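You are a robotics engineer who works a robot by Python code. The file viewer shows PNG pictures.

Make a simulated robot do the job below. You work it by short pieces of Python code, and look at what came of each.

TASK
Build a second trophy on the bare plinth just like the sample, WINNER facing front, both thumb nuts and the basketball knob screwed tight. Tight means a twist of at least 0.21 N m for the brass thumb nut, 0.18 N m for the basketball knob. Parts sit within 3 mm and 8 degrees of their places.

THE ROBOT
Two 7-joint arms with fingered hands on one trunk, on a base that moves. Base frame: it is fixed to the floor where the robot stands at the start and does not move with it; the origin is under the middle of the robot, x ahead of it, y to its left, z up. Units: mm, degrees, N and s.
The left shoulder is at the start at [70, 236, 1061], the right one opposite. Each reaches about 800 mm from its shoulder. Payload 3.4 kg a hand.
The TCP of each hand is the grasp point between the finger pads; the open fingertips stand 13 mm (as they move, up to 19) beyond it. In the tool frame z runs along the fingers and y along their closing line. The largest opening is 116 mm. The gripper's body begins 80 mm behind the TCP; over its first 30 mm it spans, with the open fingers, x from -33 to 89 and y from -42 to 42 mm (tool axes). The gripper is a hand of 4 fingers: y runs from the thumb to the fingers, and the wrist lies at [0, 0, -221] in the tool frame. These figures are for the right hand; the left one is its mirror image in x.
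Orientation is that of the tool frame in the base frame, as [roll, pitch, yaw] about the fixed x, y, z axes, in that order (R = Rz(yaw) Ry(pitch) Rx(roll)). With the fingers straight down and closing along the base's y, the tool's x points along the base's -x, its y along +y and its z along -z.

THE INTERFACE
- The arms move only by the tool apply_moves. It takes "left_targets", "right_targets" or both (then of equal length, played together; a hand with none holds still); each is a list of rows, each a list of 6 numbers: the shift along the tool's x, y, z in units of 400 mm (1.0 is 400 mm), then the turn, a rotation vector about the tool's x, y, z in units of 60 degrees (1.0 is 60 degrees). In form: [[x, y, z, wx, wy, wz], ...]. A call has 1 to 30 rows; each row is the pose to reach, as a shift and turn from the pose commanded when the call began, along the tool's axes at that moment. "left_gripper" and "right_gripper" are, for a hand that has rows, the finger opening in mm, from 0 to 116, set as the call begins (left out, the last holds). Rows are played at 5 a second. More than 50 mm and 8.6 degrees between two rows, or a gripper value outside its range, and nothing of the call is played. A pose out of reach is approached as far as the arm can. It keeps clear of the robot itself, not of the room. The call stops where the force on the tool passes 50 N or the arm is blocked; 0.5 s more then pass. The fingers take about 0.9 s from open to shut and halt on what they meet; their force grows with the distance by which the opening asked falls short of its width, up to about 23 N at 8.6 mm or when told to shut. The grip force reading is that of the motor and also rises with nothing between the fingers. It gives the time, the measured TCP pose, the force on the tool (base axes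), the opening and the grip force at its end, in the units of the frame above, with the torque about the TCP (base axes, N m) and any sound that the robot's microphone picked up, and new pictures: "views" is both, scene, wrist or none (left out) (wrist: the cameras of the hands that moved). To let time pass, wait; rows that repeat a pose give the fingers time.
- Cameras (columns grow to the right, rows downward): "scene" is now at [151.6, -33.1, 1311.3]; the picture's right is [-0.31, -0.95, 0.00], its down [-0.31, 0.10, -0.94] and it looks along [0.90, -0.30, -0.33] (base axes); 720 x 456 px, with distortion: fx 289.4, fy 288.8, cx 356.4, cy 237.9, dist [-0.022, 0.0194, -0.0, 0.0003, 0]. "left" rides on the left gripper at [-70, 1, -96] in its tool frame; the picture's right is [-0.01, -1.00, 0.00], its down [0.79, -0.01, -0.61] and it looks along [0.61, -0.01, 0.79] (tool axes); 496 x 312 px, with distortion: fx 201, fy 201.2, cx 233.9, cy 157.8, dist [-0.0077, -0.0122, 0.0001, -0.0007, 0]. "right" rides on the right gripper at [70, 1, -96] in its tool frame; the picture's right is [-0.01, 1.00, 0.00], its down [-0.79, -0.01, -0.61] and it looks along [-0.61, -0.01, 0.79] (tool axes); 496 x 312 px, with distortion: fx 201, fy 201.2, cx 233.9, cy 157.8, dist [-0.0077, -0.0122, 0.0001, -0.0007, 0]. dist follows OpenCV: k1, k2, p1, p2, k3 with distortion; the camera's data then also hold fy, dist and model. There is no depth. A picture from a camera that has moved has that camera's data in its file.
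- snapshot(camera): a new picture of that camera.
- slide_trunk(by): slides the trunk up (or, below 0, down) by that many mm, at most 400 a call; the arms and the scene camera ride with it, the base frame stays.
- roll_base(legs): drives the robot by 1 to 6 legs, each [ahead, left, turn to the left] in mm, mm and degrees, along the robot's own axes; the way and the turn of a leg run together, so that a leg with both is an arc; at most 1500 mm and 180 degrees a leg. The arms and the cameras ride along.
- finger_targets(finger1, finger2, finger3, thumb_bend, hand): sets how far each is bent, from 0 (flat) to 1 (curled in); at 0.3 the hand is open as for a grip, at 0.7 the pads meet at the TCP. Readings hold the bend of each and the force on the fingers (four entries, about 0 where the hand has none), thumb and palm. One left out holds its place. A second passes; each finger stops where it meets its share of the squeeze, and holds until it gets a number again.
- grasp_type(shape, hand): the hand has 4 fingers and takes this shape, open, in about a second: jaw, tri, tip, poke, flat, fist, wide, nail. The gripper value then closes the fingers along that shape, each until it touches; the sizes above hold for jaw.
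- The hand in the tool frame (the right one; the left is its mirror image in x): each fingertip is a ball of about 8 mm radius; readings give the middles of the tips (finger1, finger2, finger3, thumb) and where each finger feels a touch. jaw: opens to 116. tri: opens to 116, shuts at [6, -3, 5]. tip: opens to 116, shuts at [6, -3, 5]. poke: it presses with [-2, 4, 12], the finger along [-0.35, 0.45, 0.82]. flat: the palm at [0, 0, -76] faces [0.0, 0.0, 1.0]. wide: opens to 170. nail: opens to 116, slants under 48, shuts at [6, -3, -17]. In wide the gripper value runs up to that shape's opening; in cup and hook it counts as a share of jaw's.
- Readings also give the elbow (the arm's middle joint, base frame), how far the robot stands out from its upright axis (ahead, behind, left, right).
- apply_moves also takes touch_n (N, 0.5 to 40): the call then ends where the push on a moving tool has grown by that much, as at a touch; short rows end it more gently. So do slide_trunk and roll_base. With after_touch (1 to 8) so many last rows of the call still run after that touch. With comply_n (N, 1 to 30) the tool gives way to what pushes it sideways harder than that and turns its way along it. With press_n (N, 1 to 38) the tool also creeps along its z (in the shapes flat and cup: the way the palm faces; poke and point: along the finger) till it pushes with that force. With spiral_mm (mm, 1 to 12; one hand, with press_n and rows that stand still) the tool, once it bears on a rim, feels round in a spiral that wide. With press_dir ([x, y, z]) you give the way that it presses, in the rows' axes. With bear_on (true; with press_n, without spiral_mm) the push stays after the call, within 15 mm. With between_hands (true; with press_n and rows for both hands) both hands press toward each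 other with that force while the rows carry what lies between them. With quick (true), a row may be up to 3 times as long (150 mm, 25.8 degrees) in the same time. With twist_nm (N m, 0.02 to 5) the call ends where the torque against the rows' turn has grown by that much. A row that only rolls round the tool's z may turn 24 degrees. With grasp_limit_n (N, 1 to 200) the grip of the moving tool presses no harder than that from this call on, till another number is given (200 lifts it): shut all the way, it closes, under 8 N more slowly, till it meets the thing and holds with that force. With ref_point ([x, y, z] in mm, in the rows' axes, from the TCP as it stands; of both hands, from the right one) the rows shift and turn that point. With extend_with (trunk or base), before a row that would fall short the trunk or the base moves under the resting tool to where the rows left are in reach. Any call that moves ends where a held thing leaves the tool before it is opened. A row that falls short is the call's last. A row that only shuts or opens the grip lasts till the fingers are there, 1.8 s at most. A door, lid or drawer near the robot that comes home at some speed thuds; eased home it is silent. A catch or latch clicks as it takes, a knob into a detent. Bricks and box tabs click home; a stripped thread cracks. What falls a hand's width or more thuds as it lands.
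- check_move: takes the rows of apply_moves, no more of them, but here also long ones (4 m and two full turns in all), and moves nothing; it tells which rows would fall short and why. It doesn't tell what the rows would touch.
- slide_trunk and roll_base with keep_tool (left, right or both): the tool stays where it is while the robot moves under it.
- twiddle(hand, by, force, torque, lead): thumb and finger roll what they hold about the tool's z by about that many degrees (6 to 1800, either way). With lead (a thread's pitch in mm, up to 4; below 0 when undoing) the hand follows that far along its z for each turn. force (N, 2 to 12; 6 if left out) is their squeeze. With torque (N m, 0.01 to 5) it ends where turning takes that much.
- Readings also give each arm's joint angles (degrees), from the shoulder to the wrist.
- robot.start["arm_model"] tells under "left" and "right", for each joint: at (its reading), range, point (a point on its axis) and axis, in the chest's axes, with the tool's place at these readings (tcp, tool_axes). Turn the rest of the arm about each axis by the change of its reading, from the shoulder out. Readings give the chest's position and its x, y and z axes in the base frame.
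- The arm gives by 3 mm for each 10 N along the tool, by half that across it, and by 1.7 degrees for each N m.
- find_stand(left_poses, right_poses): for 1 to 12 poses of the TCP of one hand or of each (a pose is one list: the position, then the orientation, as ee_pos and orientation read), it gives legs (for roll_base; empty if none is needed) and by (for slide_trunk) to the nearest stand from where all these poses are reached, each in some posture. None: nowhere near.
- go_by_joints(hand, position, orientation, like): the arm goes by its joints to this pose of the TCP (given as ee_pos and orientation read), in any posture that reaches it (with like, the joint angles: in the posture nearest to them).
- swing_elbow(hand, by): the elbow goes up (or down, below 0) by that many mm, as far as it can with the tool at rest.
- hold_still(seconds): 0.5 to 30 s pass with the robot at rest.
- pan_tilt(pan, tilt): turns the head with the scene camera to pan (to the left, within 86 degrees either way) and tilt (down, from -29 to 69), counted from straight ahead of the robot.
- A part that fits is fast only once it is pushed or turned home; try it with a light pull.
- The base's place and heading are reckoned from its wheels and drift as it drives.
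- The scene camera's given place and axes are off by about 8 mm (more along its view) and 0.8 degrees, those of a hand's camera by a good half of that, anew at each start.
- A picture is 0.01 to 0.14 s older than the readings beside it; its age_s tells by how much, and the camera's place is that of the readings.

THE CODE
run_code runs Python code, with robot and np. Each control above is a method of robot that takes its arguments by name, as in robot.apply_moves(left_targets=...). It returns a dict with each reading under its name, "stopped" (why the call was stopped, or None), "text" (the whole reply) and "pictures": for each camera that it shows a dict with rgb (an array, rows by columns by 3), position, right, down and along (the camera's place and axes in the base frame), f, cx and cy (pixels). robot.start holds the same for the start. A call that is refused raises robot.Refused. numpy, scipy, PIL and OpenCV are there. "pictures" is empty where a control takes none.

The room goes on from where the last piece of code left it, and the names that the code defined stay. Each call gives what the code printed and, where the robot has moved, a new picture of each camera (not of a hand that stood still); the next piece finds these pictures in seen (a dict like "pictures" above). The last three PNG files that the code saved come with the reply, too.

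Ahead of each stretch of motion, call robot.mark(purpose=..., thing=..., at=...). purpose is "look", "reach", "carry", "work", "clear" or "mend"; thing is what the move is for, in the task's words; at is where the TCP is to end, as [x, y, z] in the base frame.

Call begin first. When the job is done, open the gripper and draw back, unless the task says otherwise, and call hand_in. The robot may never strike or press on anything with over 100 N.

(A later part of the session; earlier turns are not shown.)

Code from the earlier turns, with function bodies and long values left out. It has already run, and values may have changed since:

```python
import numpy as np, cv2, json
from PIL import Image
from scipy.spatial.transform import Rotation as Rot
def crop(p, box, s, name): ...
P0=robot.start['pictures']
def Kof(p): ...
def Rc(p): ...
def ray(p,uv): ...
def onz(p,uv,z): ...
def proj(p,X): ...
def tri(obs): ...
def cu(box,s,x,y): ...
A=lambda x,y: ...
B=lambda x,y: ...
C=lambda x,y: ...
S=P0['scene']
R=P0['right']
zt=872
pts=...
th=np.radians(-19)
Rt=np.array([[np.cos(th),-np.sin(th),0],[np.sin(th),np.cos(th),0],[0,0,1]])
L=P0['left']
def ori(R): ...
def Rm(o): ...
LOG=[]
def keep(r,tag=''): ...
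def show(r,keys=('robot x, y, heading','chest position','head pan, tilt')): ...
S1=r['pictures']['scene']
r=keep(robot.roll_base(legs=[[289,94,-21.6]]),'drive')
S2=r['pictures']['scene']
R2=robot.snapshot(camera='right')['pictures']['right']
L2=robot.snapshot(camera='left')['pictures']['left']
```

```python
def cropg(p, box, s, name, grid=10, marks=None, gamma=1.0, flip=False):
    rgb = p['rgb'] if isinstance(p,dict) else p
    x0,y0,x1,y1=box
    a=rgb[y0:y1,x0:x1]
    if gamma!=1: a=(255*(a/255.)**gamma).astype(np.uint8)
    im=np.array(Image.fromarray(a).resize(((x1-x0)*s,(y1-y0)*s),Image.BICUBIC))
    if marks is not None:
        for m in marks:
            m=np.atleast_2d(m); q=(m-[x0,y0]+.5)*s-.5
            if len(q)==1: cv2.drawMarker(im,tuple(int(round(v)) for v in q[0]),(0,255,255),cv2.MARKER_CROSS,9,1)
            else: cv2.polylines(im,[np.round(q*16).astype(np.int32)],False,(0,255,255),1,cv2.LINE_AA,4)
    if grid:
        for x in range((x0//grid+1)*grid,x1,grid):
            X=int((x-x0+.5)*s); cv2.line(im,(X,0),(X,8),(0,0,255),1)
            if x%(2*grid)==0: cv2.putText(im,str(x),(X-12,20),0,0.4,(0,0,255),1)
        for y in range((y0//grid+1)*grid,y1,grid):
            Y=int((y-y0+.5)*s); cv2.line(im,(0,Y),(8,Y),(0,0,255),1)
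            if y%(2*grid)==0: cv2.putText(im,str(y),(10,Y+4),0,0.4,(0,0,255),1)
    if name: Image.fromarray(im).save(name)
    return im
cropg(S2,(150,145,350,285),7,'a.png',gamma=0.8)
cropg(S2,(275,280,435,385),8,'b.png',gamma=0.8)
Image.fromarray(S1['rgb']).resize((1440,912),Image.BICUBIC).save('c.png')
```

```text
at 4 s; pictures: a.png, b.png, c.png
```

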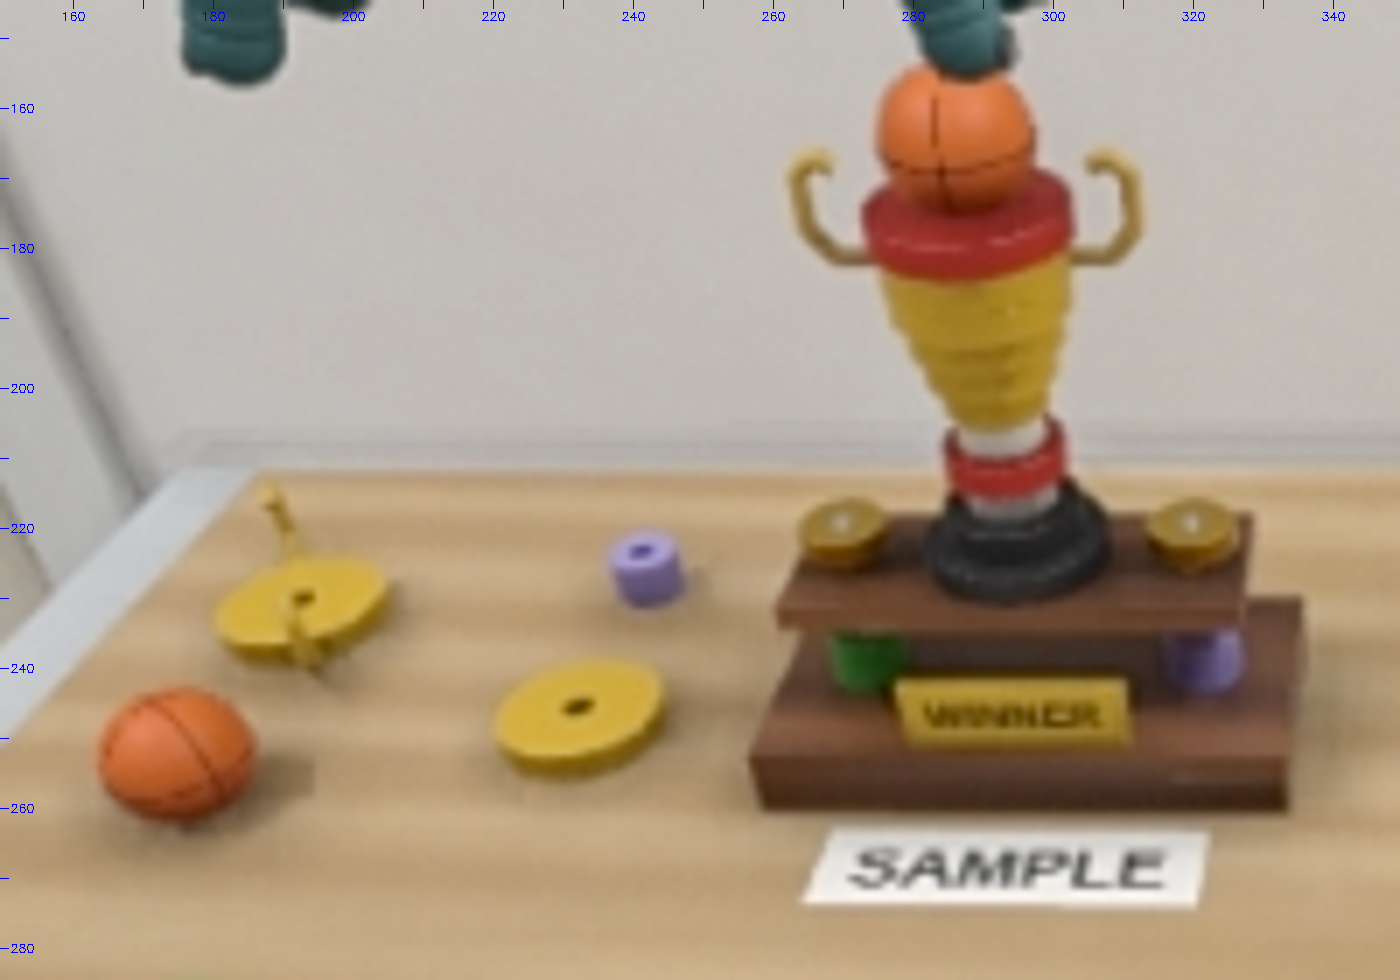

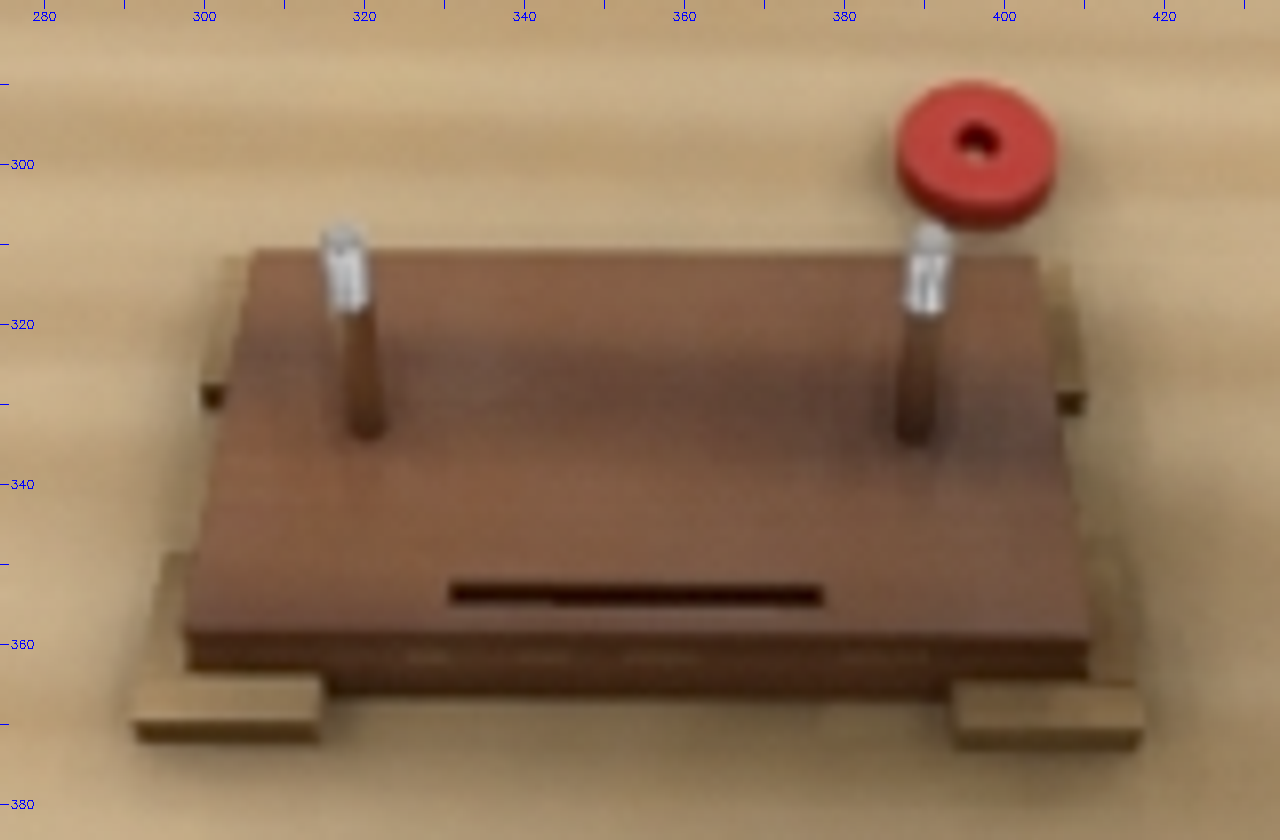

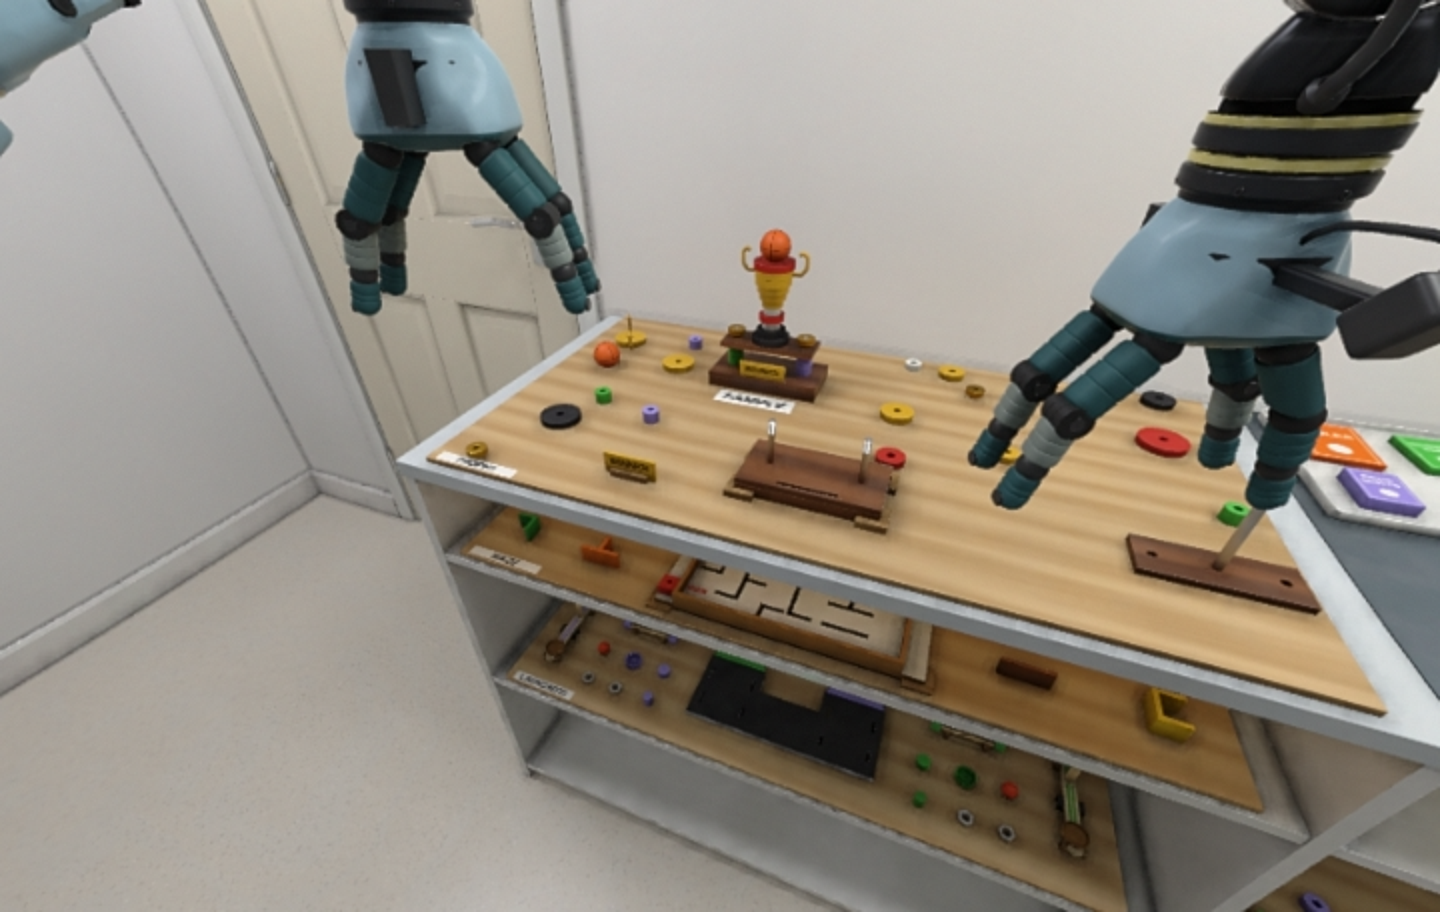

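```python
h2=lambda x,y:((x+.5)/2-.5,(y+.5)/2-.5)
h3=lambda x,y:((x+.5)/3-.5,(y+.5)/3-.5)
f3=lambda x,y:(495-((x+.5)/3-.5),311-((y+.5)/3-.5))
Bb=lambda x,y:cu((275,280),8,x,y); Aa=lambda x,y:cu((150,145),7,x,y)
IM={'S0':S,'S1':S1,'S2':S2,'R0':R,'R2':R2,'L2':L2}
OB={
'S2':dict(nutL=h2(94,789),blackbig=h2(279,646),green1=h2(351,580),purple1=h2(436,602),handle=Aa(303,598),yelL=Aa(578,707),purple2=Aa(641,551),whiteF=h2(769,432),yelF=h2(816,435),nutR=h2(851,458),yel=h2(777,514),white2=h2(962,488),redlid=h2(1062,487),yelsm=h2(922,549),red=Bb(977,142),green2=h2(1179,575),deckHL=h2(1138,674),deckHR=h2(1276,676),rodtop=h2(1301,562),studL=Bb(342,237),studR=Bb(932,238),plFL=Bb(184,630),plFR=Bb(1091,637),plBL=Bb(254,250),plBR=Bb(1036,256),sampFL=Aa(749,755),sampFR=Aa(1288,755),lblBL=Aa(833,828),lblBR=Aa(1211,832)),
'R2':dict(whiteF=f3(610,255),yelF=f3(677,261),nutR=f3(715,301),blk=f3(1006,250),redlid=f3(1022,349),white2=f3(870,352),yel=f3(562,400),yelsm=f3(766,463),red=f3(530,550),green2=f3(1150,510),deckHL=f3(1031,693),deckHR=f3(1244,690),rodtop=f3(1322,573),studL=f3(111,655),studR=f3(361,659),plFL=f3(107,792),plFR=f3(474,806),plBL=f3(203,611),plBR=f3(519,613),handle=f3(30,318)),
'L2':dict(green1=h3(366,156),purple1=h3(534,203),blackbig=h3(364,272),red=h3(1092,176),yelsm=h3(1367,68),deckHL=h3(1420,319),studL=h3(869,369),plFL=h3(799,382),plBL=h3(811,253),plBR=h3(1083,257)),
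'S1':dict(nutL=h2(476,448),blackbig=h2(560,414),green1=h2(603,391),purple1=h2(650,410),yelL=h2(678,361),whiteF=h2(913,363),yelF=h2(952,371),nutR=h2(975,389),yel=h2(897,411),red=h2(891,454),redlid=h2(1164,439),blk=h2(1159,398),green2=h2(1237,509),deckHL=h2(1152,553),deckHR=h2(1286,582)),
'S0':dict(nutL=A(194,638),blackbig=A(439,506),green1=A(548,434),purple1=A(662,461),yelL=A(726,341),whiteF=A(1193,278),yelF=A(1263,285),yel=A(1175,380),red=A(1173,475),deckHL=B(566,421),deckHR=B(766,429),plFL=A(857,594),plFR=A(1168,605)),
'R0':dict(red=C(730,416),yel=C(665,543),whiteF=C(574,676),yelF=C(487,654),plFL=C(1177,343),plFR=C(830,238),yelL=C(1158,677),yelsm=C(430,429),white2=C(252,508),deckHL=C(156,129)),
}
def montage(p,d,name,hw=12,s=9,cols=6,marks=None,gamma=.8):
    rgb=np.pad(p['rgb'],((40,40),(40,40),(0,0)))
    tiles=[]
    for n,uv in d.items():
        x,y=int(round(uv[0]))+40,int(round(uv[1]))+40
        mk=[np.array(uv)+40] if marks is None else [np.array(m)+40 for m in marks[n]]
        t=cropg(rgb,(x-hw,y-hw,x+hw+1,y+hw+1),s,None,0,mk,gamma); cv2.putText(t,n,(3,14),0,.5,(0,0,255),1); tiles.append(t)
    while len(tiles)%cols: tiles.append(tiles[0]*0)
    im=np.vstack([np.hstack(tiles[i:i+cols]) for i in range(0,len(tiles),cols)])
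    Image.fromarray(im).save(name)
montage(S2,OB['S2'],'a.png');montage(R2,OB['R2'],'b.png');montage(L2,OB['L2'],'c.png')
```

```text
at 4 s; pictures: a.png, b.png, c.png
```

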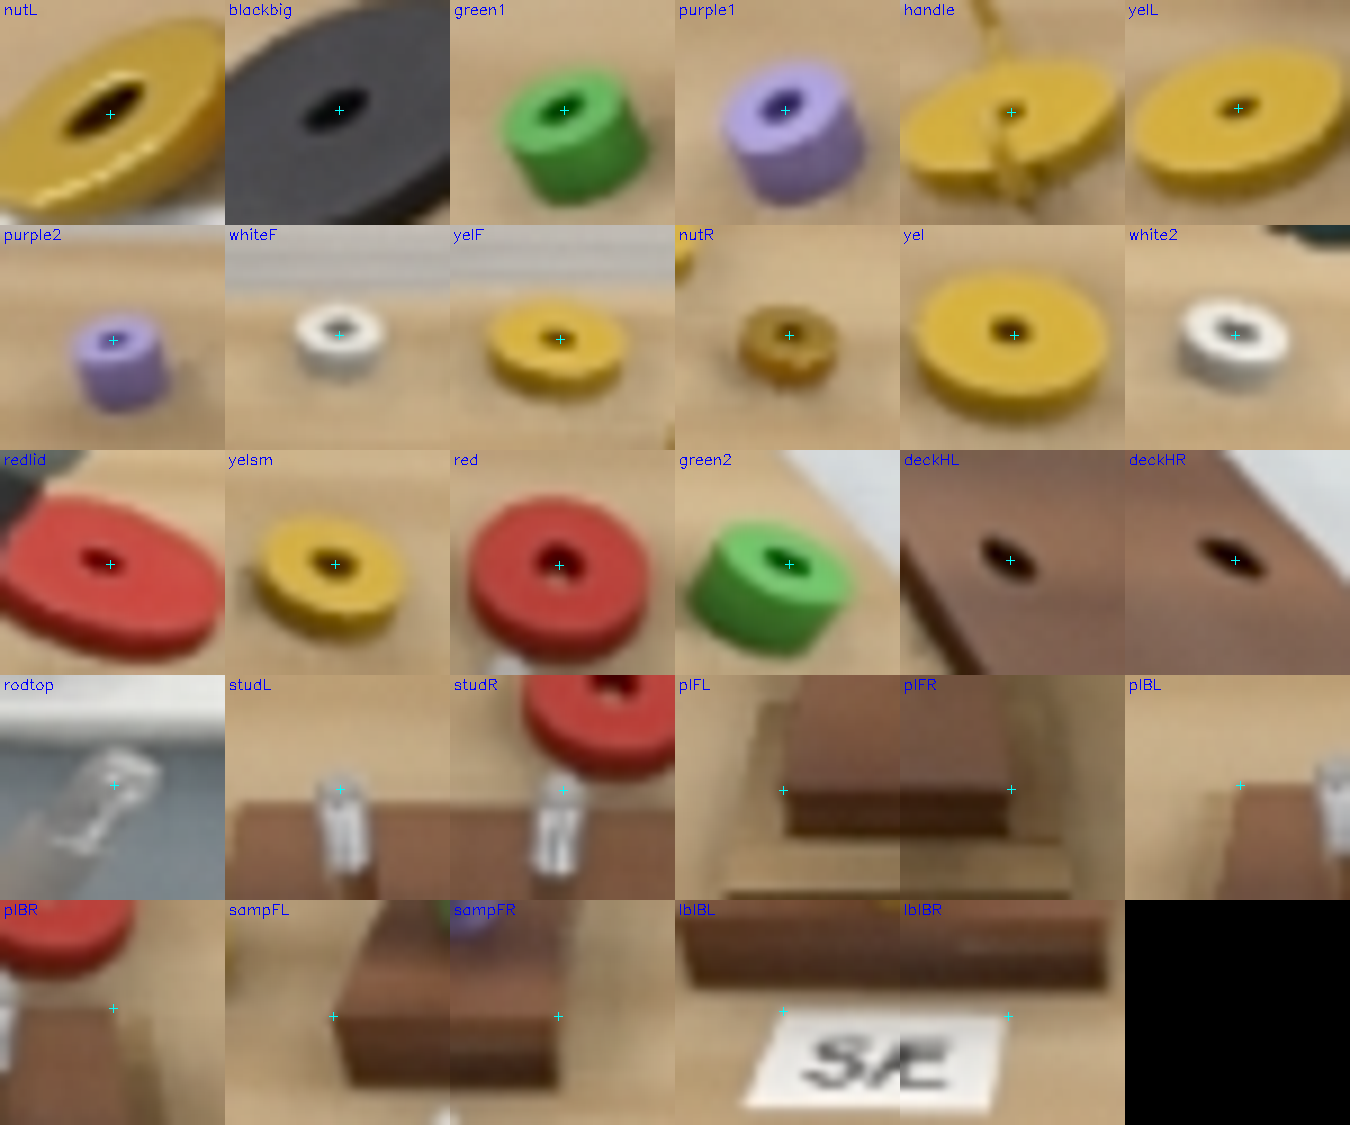

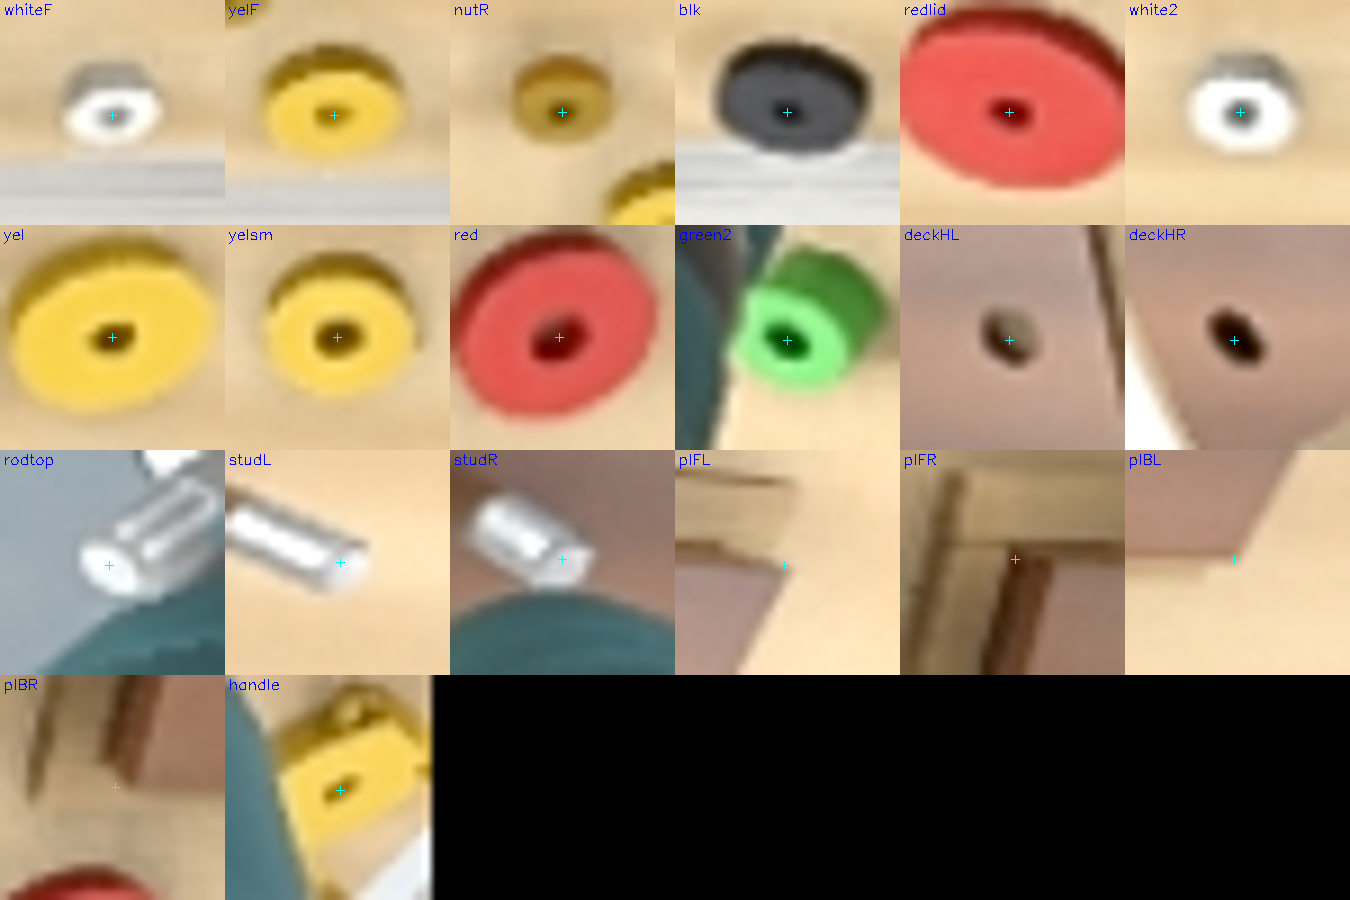

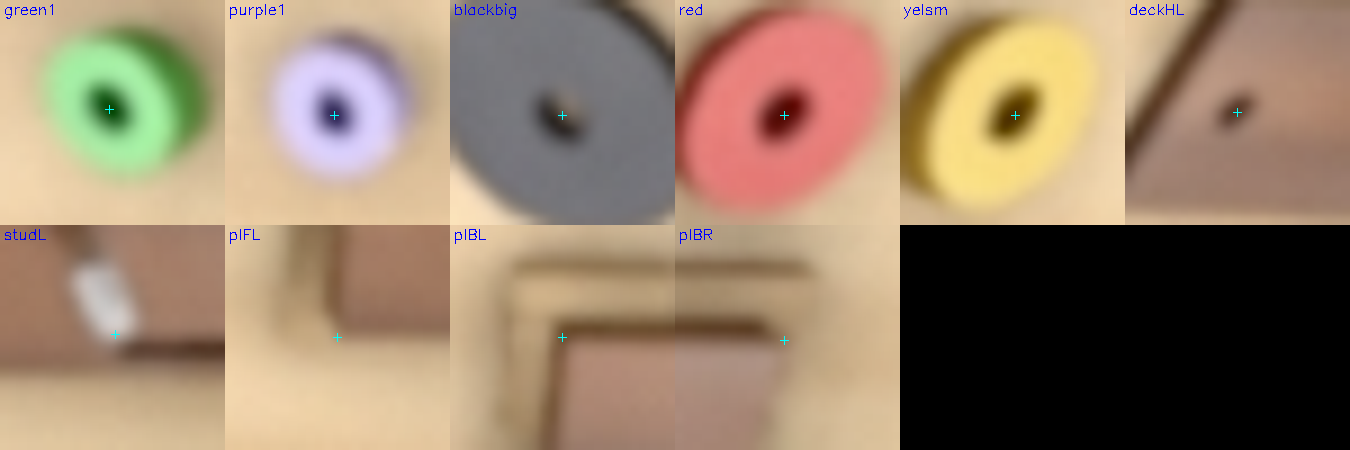

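```python
from scipy.optimize import least_squares
OB['R2']['plFR']=tuple(np.array(f3(474,806))+[4,0]); OB['R2']['plBR']=tuple(np.array(f3(519,613))+[2.2,.3]); OB['R2']['plBL']=tuple(np.array(f3(203,611))+[.3,-.3]); OB['R2']['plFL']=tuple(np.array(f3(107,792))+[.6,.2])
def refine(p,uv,rad=3.2):
    g=p['rgb'].astype(float).max(2); uv=np.array(uv,float)
    for it in range(3):
        x,y=int(round(uv[0])),int(round(uv[1])); ys,xs=np.mgrid[y-6:y+7,x-6:x+7]; w=g[y-6:y+7,x-6:x+7]
        m=np.hypot(xs-uv[0],ys-uv[1])<=rad
        hi=np.percentile(w[m],85); lo=w[m].min()
        ww=np.clip((hi-w)/(hi-lo)-.25,0,1)*m
        uv=np.array([(ww*xs).sum(),(ww*ys).sum()])/ww.sum()
    return tuple(uv)
holes='nutL blackbig green1 purple1 handle yelL purple2 whiteF yelF nutR yel white2 redlid yelsm red green2 blk deckHL deckHR'.split()
for k in OB:
    for n in OB[k]:
        if n in holes and not (k=='R2' and n=='deckHL') and not(k=='L2' and n=='blackbig'):
            big = n in('nutL','deckHR','deckHL','blackbig') and k=='S2'
            u=refine(IM[k],OB[k][n],4.5 if big else (2.3 if k in('S0','S1','R0') or n in('whiteF','purple2','nutR') else 3.0))
            if np.hypot(*(np.array(u)-OB[k][n]))<1.3: OB[k][n]=u
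def corr(p,m,extra=None,odo=None):
    q=dict(p); R_=Rc(p); pos=np.array(p['position'],float)+R_@m[:3]; R_=R_@Rot.from_rotvec(np.radians(m[3:6])).as_matrix()
    if extra is not None:
        pos=pos+extra[:3]; R_=Rot.from_rotvec(np.radians(extra[3:6])).as_matrix()@R_
    if odo is not None:
        Z=Rot.from_euler('z',odo[2],degrees=True).as_matrix(); pos=Z@pos+[odo[0],odo[1],0]; R_=Z@R_
    q['position']=pos;q['right'],q['down'],q['along']=R_.T
    return q
names=sorted({n for k in OB for n in OB[k] if sum(n in OB[j] for j in OB)>=2})
X0={n:tri([(IM[k],OB[k][n]) for k in OB if n in OB[k]])[0] for n in names}
keys=list(OB)
discs='blackbig handle yelL whiteF yelF yel white2 redlid yelsm red blk'.split()
def unpack(x):
    M={'S':x[0:6],'R':x[6:12],'L':x[12:18]}; odo=x[18:21]; E=x[21:21+6*len(keys)].reshape(-1,6); X=x[21+6*len(keys):].reshape(-1,3)
    return M,odo,E,dict(zip(names,X))
def res(x):
    M,odo,E,X=unpack(x); out=[]
    for i,k in enumerate(keys):
        q=corr(IM[k],M[k[0]],E[i],odo if k[1] in '01' else None)
        ns=[n for n in OB[k] if n in X]
        out.append(((proj(q,[X[n] for n in ns])-np.array([OB[k][n] for n in ns]))/0.35).ravel())
    out+= [M['S']/[4,4,7,.5,.5,.5],M['R']/[2.5,2.5,4,.3,.3,.3],M['L']/[2.5,2.5,4,.3,.3,.3],odo/[6,6,.6],(E/[.7,.7,.7,.1,.1,.1]).ravel()]
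    z=np.array([X[n][2] for n in discs]); out.append((z-z.mean())/1.2)
    z=np.array([X[n][2] for n in('plFL','plFR','plBL','plBR')]); out.append((z-z.mean())/.3)
    for a,b in(('studL','studR'),('deckHL','deckHR'),('green1','green2'),('purple1','purple2'),('nutL','nutR')): out.append([(X[a][2]-X[b][2])/.3])
    return np.concatenate(out)
x0=np.concatenate([np.zeros(21+6*len(keys))]+[X0[n] for n in names])
sol=least_squares(res,x0,loss='soft_l1',f_scale=1.5)
M,odo,E,XB=unpack(sol.x)
np.set_printoptions(precision=2)
print(M,odo,np.sqrt(np.mean(sol.fun**2)))
cov=np.linalg.inv(sol.jac.T@sol.jac); sd=np.sqrt(np.diag(cov))[21+6*len(keys):].reshape(-1,3)
TH=-20.85; Rt=Rot.from_euler('z',TH,degrees=True).as_matrix(); O=np.array([298.3,39.9,0])
toT=lambda X:(np.array(X,float)-O)@Rt
toB=lambda X:np.array(X,float)@Rt.T+O
for n,s in zip(names,sd): print(n,toT(XB[n]),s)
```

```text
Traceback (most recent call last):
  File "code8", line 47, in <module>
    sol=least_squares(res,x0,loss='soft_l1',f_scale=1.5)
  File "code8", line 44, in res
    for a,b in(('studL','studR'),('deckHL','deckHR'),('green1','green2'),('purple1','purple2'),('nutL','nutR')): out.append([(X[a][2]-X[b][2])/.3])
                                                                                                                                      ~^^^
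KeyError: 'purple2'
at 4 s; pictures: none, as the robot has not moved
```

```python
OB['S1']['purple2']=refine(S1,h2(695,339),2.); OB['S0']['purple2']=refine(S,A(761,285),2.)
names=sorted({n for k in OB for n in OB[k] if sum(n in OB[j] for j in OB)>=2})
X0={n:tri([(IM[k],OB[k][n]) for k in OB if n in OB[k]])[0] for n in names}
x0=np.concatenate([np.zeros(21+6*len(keys))]+[X0[n] for n in names])
sol=least_squares(res,x0,loss='soft_l1',f_scale=1.5)
M,odo,E,XB=unpack(sol.x)
np.set_printoptions(precision=2)
print(M,odo,np.sqrt(np.mean(sol.fun**2)))
cov=np.linalg.inv(sol.jac.T@sol.jac); sd=np.sqrt(np.diag(cov))[21+6*len(keys):].reshape(-1,3)
TH=-20.85; Rt=Rot.from_euler('z',TH,degrees=True).as_matrix(); O=np.array([298.3,39.9,0])
toT=lambda X:(np.array(X,float)-O)@Rt
toB=lambda X:np.array(X,float)@Rt.T+O
for n,s in zip(names,sd): print(n,toT(XB[n]),s)
```

```text
{'S': array([ 0.21,  0.35, -1.6 ,  0.22, -0.56, -0.09]), 'R': array([ 1.15,  0.1 , 13.23, -0.1 ,  0.04, -0.12]), 'L': array([ 1.12,  0.7 , -3.18, -0.09, -0.5 , -0.08])} [4.45 0.11 0.36] 0.8520786179494104
blackbig [462.03 380.49 872.82] [3.27 3.22 3.42]
blk [ 821.38 -417.69  873.45] [4.36 4.99 3.61]
deckHL [ 439.95 -343.18  871.16] [2.3  3.07 3.42]
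deckHR [ 439.68 -452.51  871.18] [2.47 3.73 3.42]
green1 [532.56 352.08 880.08] [3.48 2.99 3.39]
green2 [ 543.76 -438.47  880.09] [2.59 3.95 3.4 ]
handle [743.24 419.1  873.5 ] [5.3  3.44 3.59]
nutL [343.05 428.35 876.35] [3.19 3.76 3.55]
nutR [ 747.7  -164.34  876.34] [3.96 3.17 3.56]
plBL [479.62  92.28 884.85] [2.57 1.95 3.26]
plBR [479.36 -76.25 884.87] [2.34 2.01 3.26]
plFL [390.38  91.63 884.89] [2.31 1.96 3.27]
plFR [389.64 -77.02 884.78] [2.13 1.89 3.27]
purple1 [507.05 259.63 880.11] [3.07 2.51 3.37]
purple2 [765.   300.81 880.1 ] [5.23 2.9  3.39]
red [523.46 -70.3  873.24] [2.48 2.06 3.35]
redlid [ 692.55 -399.35  873.37] [3.28 4.27 3.56]
rodtop [ 443.66 -405.29  995.36] [2.36 4.14 3.39]
studL [433.76  61.48 944.12] [2.35 1.85 3.  ]
studR [434.01 -47.33 944.13] [2.21 1.86 3.01]
white2 [ 690.45 -284.32  873.35] [3.32 3.5  3.55]
whiteF [816.67 -67.03 873.11] [4.5  2.88 3.56]
yel [642.61 -62.8  873.36] [3.24 2.33 3.49]
yelF [ 806.17 -128.19  873.44] [4.33 3.09 3.56]
yelL [680.96 296.54 873.39] [4.72 2.75 3.57]
yelsm [ 585.84 -207.23  873.2 ] [2.6  2.7  3.36]
at 4 s; pictures: none, as the robot has not moved
```

```python
robot.mark(purpose='reach',thing='green spacer',at=list(toB([532,352,880])))
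r=keep(robot.grasp_type(shape='tip',hand='left')); print(r['text'])
S2c=corr(S2,M['S']);S1c=corr(S1,M['S'],None,odo);L0c=corr(L,M['L'])
for uv in [h2(0,885),h2(720,878),h2(1430,893)]: print('edge top',toT(onz(S2c,uv,860)))
for uv in [h2(720,843),h2(0,847),h2(1430,865)]: print('board',toT(onz(S2c,uv,865)))
print('foot',toT(onz(S1c,h2(531,779),0)))
for uv in [(262,86.5),(262,95.5),(225,125),(303,113),(240,161)]:
    print(uv,[onz(L0c,uv,z) for z in (20,200,260)])
s=robot.snapshot(camera='scene')['pictures']['scene']; cropg(s,(140,0,340,170),5,'a.png')
```

```text
time_s: 4.8
left_ee_pos: [843.8, -0.9, 1164.4]
left_orientation: [179.9, -0.1, 159.2]
left_wrist_force: [0.1, 0.2, -0.9]
left_ft_torque: [-0.04, -0.01, -0.01]
left_width: 115.8
left_grasp_force: 0.0
left_shape: tip
left_bend: [0.3, 0.3, 0.3, 0.3]
left_finger forces: [0.0, 0.0, 0.1, 0.0, 0.0, 0.0]
left_fingertips: [[-19.2, 66.5, 4.9], [18.8, 65.8, 5.1], [19.1, -65.9, 5.2], [-18.8, -66.5, 5.0]]
left_joint angles: [133.7, 11.7, -111.6, 40.5, -53.2, 115.2, -61.1]
left_elbow: [649.6, 187.9, 1242.8]
right_ee_pos: [603.2, -311.8, 1098.3]
right_orientation: [180.0, -0.1, 159.1]
right_wrist_force: [0.4, 0.0, 0.4]
right_ft_torque: [0.03, -0.03, 0.03]
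right_width: 116.0
right_grasp_force: 0.1
right_shape: jaw
right_bend: [0.3, 0.3, 0.3, 0.3]
right_finger forces: [0.0, 0.0, 0.0, 0.0, 0.1, 0.0]
right_fingertips: [[18.9, 65.5, 4.6], [-18.9, 66.3, 4.6], [-19.4, -66.7, 4.4], [19.1, -66.0, 4.9]]
right_joint angles: [126.2, 49.3, -87.8, 97.1, -60.9, 115.3, 144.8]
right_elbow: [365.3, -436.7, 1177.4]
trunk travel left (down, up): [-567.0, 373.0]
robot x, y, heading: [298.3, 39.9, -21.0]
stands out: [619.0, 263.0, 338.0, 491.0]
chest position: [302.7, 37.4, 1059.3]
chest axes: [[0.9346, -0.3558, -0.0028], [0.3558, 0.9346, 0.0006], [0.0024, -0.0015, 1.0]]
head pan, tilt: [0.0, 36.1]
edge top [295.28 447.37 860.  ]
edge top [295.14  -1.18 860.  ]
edge top [ 298.49 -433.66  860.  ]
board [313.44  -1.18 865.  ]
board [314.05 464.01 865.  ]
board [ 311.41 -443.64  865.  ]
foot [313.48 523.67  -0.  ]
(262, 86.5) [array([196.43, -10.85,  20.  ]), array([254.14,  13.15, 200.  ]), array([273.37,  21.15, 260.  ])]
(262, 95.5) [array([140.32, -15.89,  20.  ]), array([206.16,   8.83, 200.  ]), array([228.11,  17.08, 260.  ])]
(225, 125) [array([-69.88, 221.23,  20.  ]), array([ 26.41, 211.6 , 200.  ]), array([ 58.51, 208.39, 260.  ])]
(303, 113) [array([  25.1 , -298.92,   20.  ]), array([ 107.63, -233.19,  200.  ]), array([ 135.14, -211.28,  260.  ])]
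(240, 161) [array([-385.65,  109.6 ,   20.  ]), array([-243.61,  116.15,  200.  ]), array([-196.26,  118.33,  260.  ])]
at 5 s; pictures: scene, a.png
```

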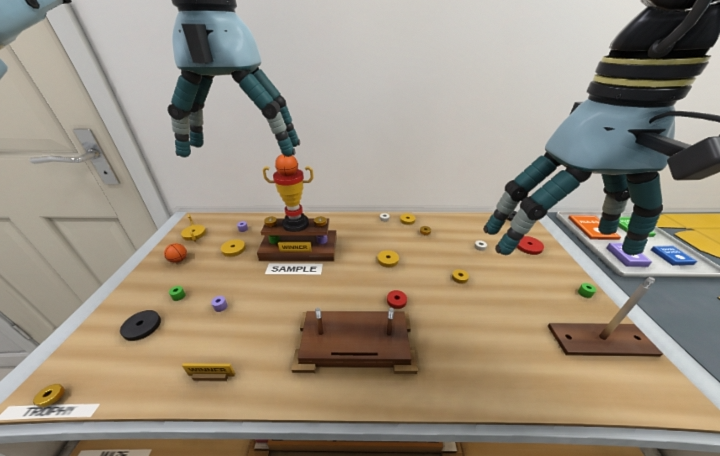

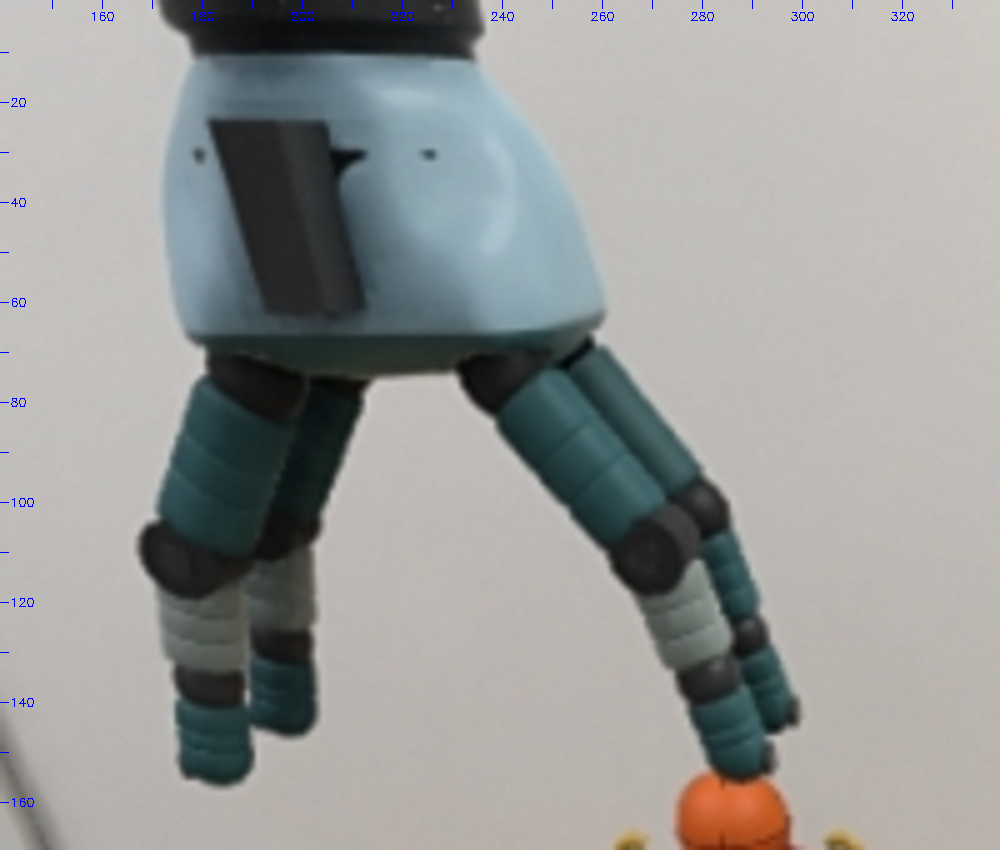

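```python
from scipy.spatial.transform import Slerp
from scipy.interpolate import PchipInterpolator, CubicSpline
ST={'last':r}
def upd(r,tag=''):
    if 'left_ee_pos' in r: ST['last']=r
    LOG.append((tag,r)); return r
def pose(h,r=None):
    r=r or ST['last']; return toT(r[h+'_ee_pos']), Rt.T@Rm(r[h+'_orientation'])
def Rz(a): return Rot.from_euler('z',a,degrees=True).as_matrix()
def Ry(a): return Rot.from_euler('y',a,degrees=True).as_matrix()
def Rx(a): return Rot.from_euler('x',a,degrees=True).as_matrix()
def HR(h,yaw=0,lean=0):
    # camera side of the hand faces 'yaw'; lean>0 points the fingers that way
    base=Rm([180,0,180]) if h=='left' else Rm([180,0,0])
    return Rz(yaw)@Ry(-lean)@base
def path(p0,R0,way,n=None,step=42,astep=7.5,ease=True):
    P=[np.array(p0,float)]+[np.array(w[0],float) for w in way]; Rs=[R0]+[w[1] for w in way]
    d=[max(np.linalg.norm(P[i+1]-P[i])/step,np.degrees(Rot.from_matrix(Rs[i].T@Rs[i+1]).magnitude())/astep,1e-3) for i in range(len(way))]
    s=np.r_[0,np.cumsum(d)]
    f=PchipInterpolator(s,np.array(P)) if len(P)>2 else (lambda t:P[0]+np.outer(t/s[-1],P[1]-P[0]))
    sl=Slerp(s,Rot.from_matrix(Rs))
    tt=np.linspace(0,s[-1],400); PP=f(tt); RR=sl(tt)
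    dd=np.maximum(np.linalg.norm(np.diff(PP,axis=0),axis=1)/step,np.degrees((RR[:-1].inv()*RR[1:]).magnitude())/astep)+1e-9
    c=np.r_[0,np.cumsum(dd)]
    N=n or max(1,int(np.ceil(c[-1]+(1.2 if ease and c[-1]>.3 else 0))))
    w=np.ones(N)
    if ease and N>=3: w[0]=.55; w[-1]=.35
    if ease and N==2: w[-1]=.6
    q=np.interp(np.cumsum(w)/w.sum()*c[-1],c,tt); q=np.minimum(q,s[-1])
    return list(zip(f(q),sl(q).as_matrix()))
def rows_of(p0,R0,poses):
    return [list(map(float,np.r_[R0.T@(p-p0)/400,np.degrees(Rot.from_matrix(R0.T@R_).as_rotvec())/60])) for p,R_ in poses]
def brief(r,hs=('left','right')):
    print('t',r.get('time_s'),'stopped:',r['stopped'])
    for h in hs:
        p,R_=pose(h,r); z=R_[:,2]
        print(' ',h,'T',p,'z',np.round(z,3).tolist(),'w',r[h+'_width'],'gf',r[h+'_grasp_force'],'F',np.array(r[h+'_wrist_force'])@Rt,'Tq',np.array(r[h+'_ft_torque'])@Rt,'ff',r[h+'_finger forces'])
        print('   tips',r[h+'_fingertips'],'q',r[h+'_joint angles'])
    ex=[l for l in r['text'].split('\n') if not l.startswith(('left_','right_','time_s','trunk travel','robot x','stands out','chest','head pan'))]
    if ex: print('  ',ex)
def plan(left=None,right=None,n=None,**kw):
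    W={h:w for h,w in(('left',left),('right',right)) if w is not None}
    N=n or max(len(path(*pose(h),w,**kw)) for h,w in W.items())
    return {h+'_targets':rows_of(*pose(h),path(*pose(h),w,n=N,**kw)) for h,w in W.items()}
def chk(left=None,right=None,**kw):
    a=plan(left,right,**kw); print(len(list(a.values())[0]),'rows',robot.check_move(**a)['text'])
def go(left=None,right=None,n=None,step=42,astep=7.5,ease=True,hold=0,tag='',**kw):
    a=plan(left,right,n=n,step=step,astep=astep,ease=ease)
    for k in a: a[k]=a[k]+[a[k][-1]]*hold
    r=upd(robot.apply_moves(**a,**kw),tag); brief(r,[k.split('_')[0] for k in a]); return r
def mark(purpose,thing,pT): robot.mark(purpose=purpose,thing=thing,at=[float(round(v,1)) for v in toB(pT)])
PT={n:toT(XB[n]) for n in XB}
print(pose('left'),pose('right'),HR('left'))
chk(left=[([532,352,950],HR('left',0,0))])
```

```text
(array([ 524.3 ,  156.03, 1164.4 ]), array([[-1., -0., -0.],
       [-0.,  1.,  0.],
       [ 0.,  0., -1.]])) (array([ 410.11, -220.15, 1098.3 ]), array([[-1.,  0., -0.],
       [ 0.,  1.,  0.],
       [ 0.,  0., -1.]])) [[-1.  0.  0.]
 [ 0.  1.  0.]
 [ 0.  0. -1.]]
9 rows every row is in reach
left fingertips at the last pose, as now bent (base frame): [[961.0, 235.0, 944.0], [926.0, 249.0, 944.0], [879.0, 125.0, 944.0], [914.0, 112.0, 944.0]]
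at 5 s; pictures: scene
```

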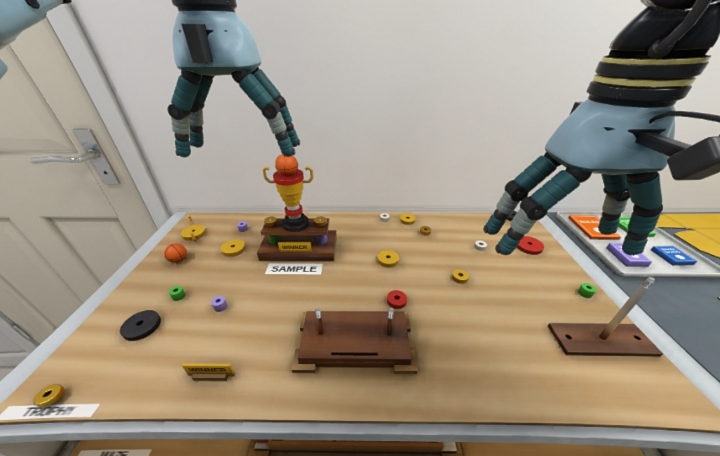

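```python
mark('reach','green spacer',[522,352,950])
r=go(left=[([522,352,950],HR('left',0,0))],left_gripper=40,views='both')
L3=r['pictures']['left'];S3=r['pictures']['scene']; r3=r
Image.fromarray(L3['rgb']).resize((1488,936),Image.BICUBIC).save('a.png')
cropg(S3,(40,90,300,350),4,'b.png')
```

```text
t 7.8 stopped: None
  left T [521.34 352.33 950.5 ] z [-0.002, -0.0, -1.0] w 39.9 gf 0.0 F [-0.54  0.01 -1.1 ] Tq [ 0.01  0.04 -0.01] ff [0.1, 0.1, 0.0, 0.0, 0.0, 0.1]
   tips [[-19.2, 28.2, 5.2], [18.4, 28.6, 5.1], [19.2, -28.5, 5.1], [-19.4, -26.8, 3.8]] q [126.2, 53.4, -122.3, 81.3, -69.4, 91.3, -67.8]
   ["left joints allow a turn about the tool's z of: [100.0, -240.0]"]
at 8 s; pictures: scene, left, a.png, b.png
```

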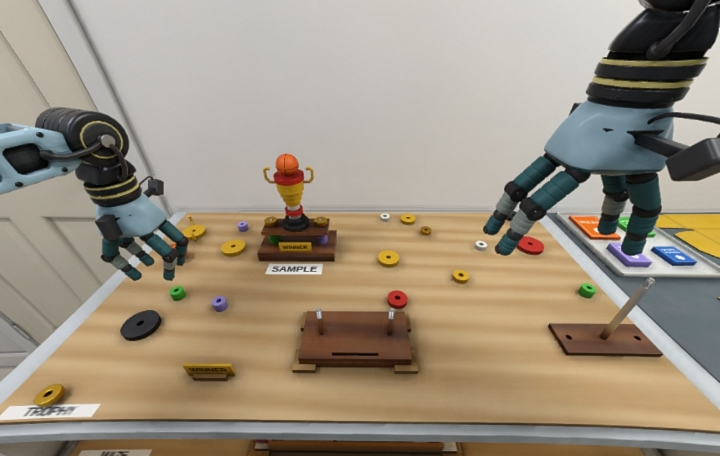

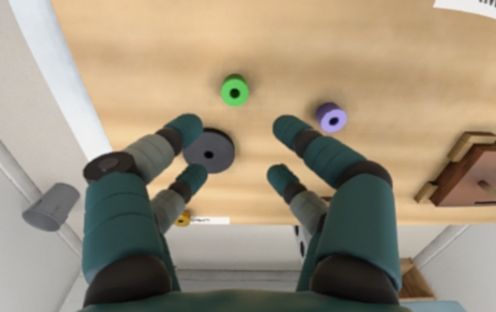

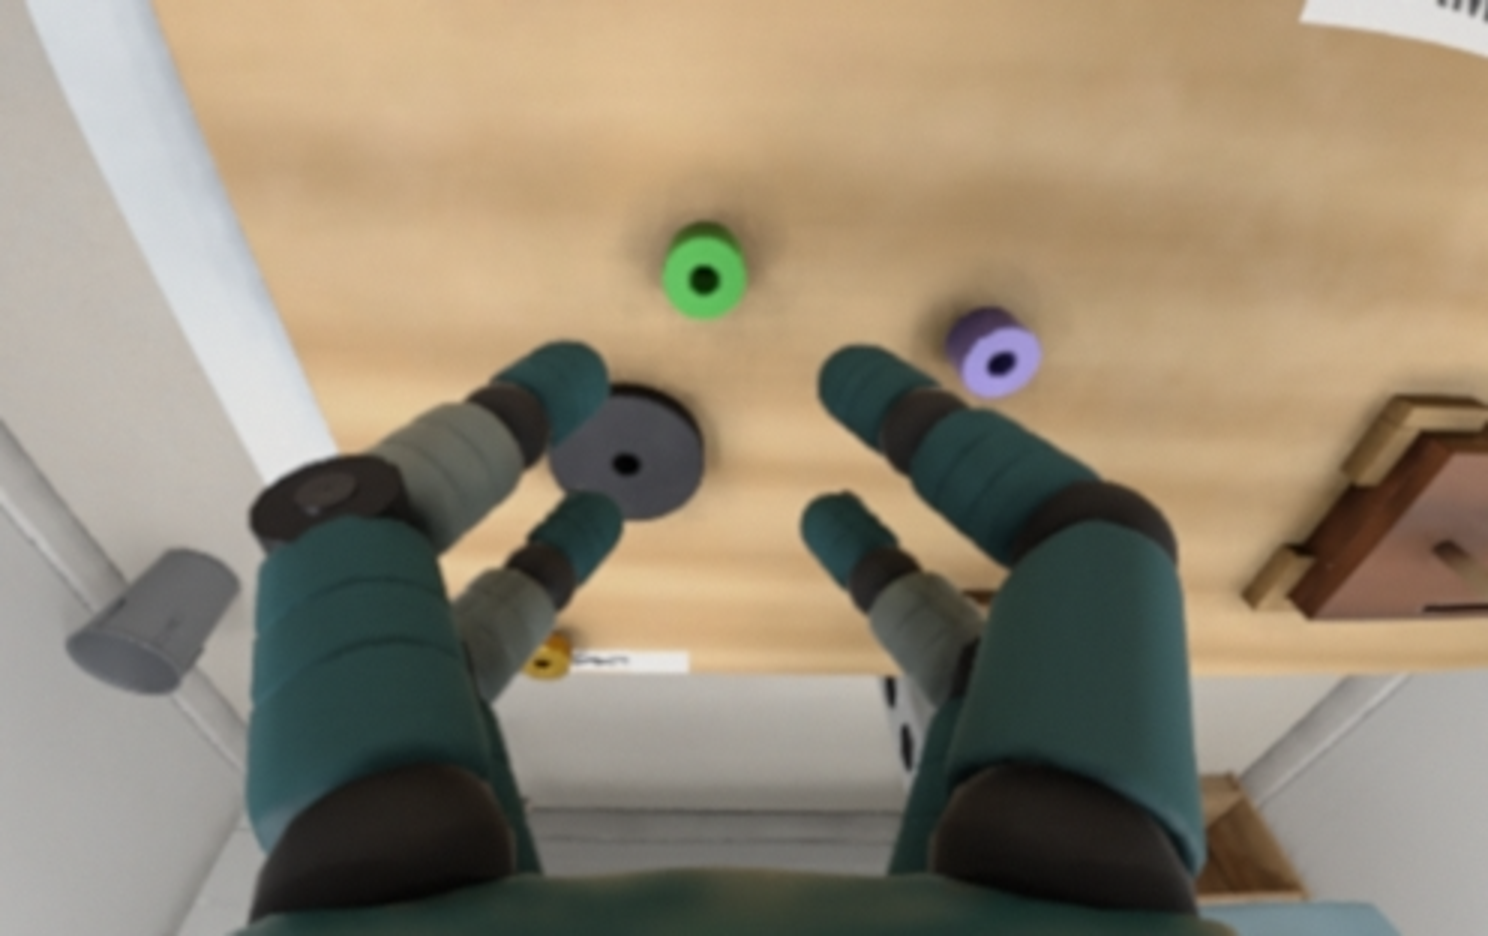

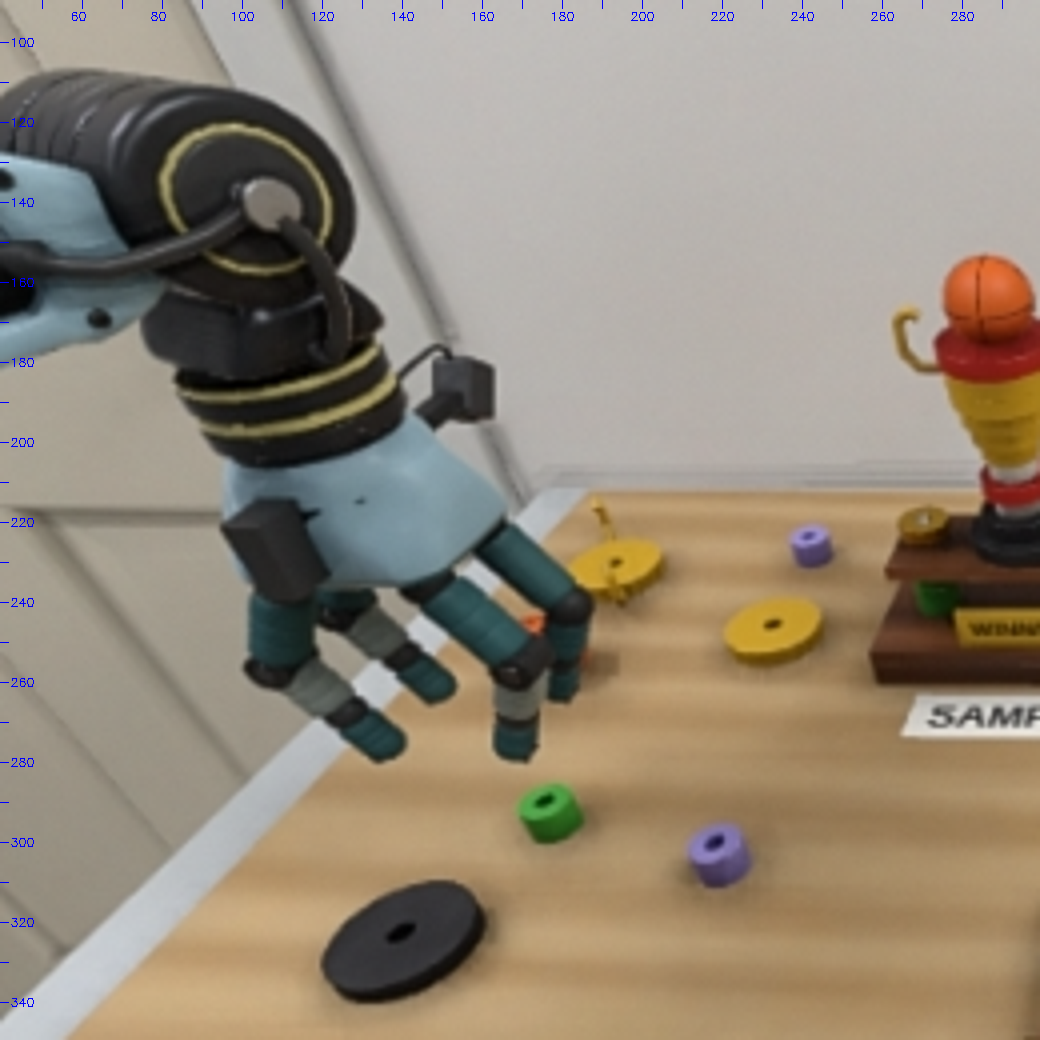

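```python
def toTcam(q):
    q=dict(q); q['position']=toT(q['position']); R_=Rt.T@Rc(q); q['right'],q['down'],q['along']=R_.T; return q
def camT(p,k): return toTcam(corr(p,M[k]))
def circ(c,r_,ax=(0,0,1),n=48):
    ax=np.array(ax,float); ax/=np.linalg.norm(ax); a=np.cross(ax,[1,0,0] if abs(ax[0])<.9 else [0,1,0]); a/=np.linalg.norm(a); b=np.cross(ax,a)
    t=np.linspace(0,2*np.pi,n); return np.array(c)+r_*(np.outer(np.cos(t),a)+np.outer(np.sin(t),b))
def ballm(q,c,r_): return proj(q,circ(c,r_,np.array(c)-q['position']))
def tipsT(h,r): 
    p,R_=pose(h,r); return p+np.array(r[h+'_fingertips'])@R_.T
qL=camT(L3,'L'); qR=camT(R,'R'); qL0=camT(L,'L')
cropg(L3,(150,60,360,210),6,'a.png',marks=[ballm(qL,c,8) for c in tipsT('left',r3)]+[proj(qL,PT[n]) for n in('green1','purple1','blackbig')])
cropg(R,(60,80,420,200),4,'b.png',marks=[ballm(qR,c,8) for c in tipsT('right',robot.start)])
cropg(L,(60,90,420,210),4,'c.png',marks=[ballm(qL0,c,8) for c in tipsT('left',robot.start)])
for h,p,r_ in(('left',L3,r3),('left',L,robot.start),('right',R,robot.start)):
    pp,R_=pose(h,r_); q=toTcam(p); print(R_.T@(q['position']-pp),(R_.T@Rc(q)).round(4).tolist())
```

```text
[-70.56   0.23 -96.02] [[-0.0082, 0.7955, 0.6059], [-1.0, -0.0068, -0.0046], [0.0005, -0.6059, 0.7955]]
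[-70.    0.3 -95.9] [[-0.0105, 0.7955, 0.6058], [-0.9999, -0.0081, -0.0067], [-0.0005, -0.6058, 0.7956]]
[ 70.3    2.05 -96.1 ] [[-0.0082, -0.7948, -0.6068], [1.0, -0.0049, -0.007], [0.0026, -0.6069, 0.7948]]
at 8 s; pictures: a.png, b.png, c.png
```

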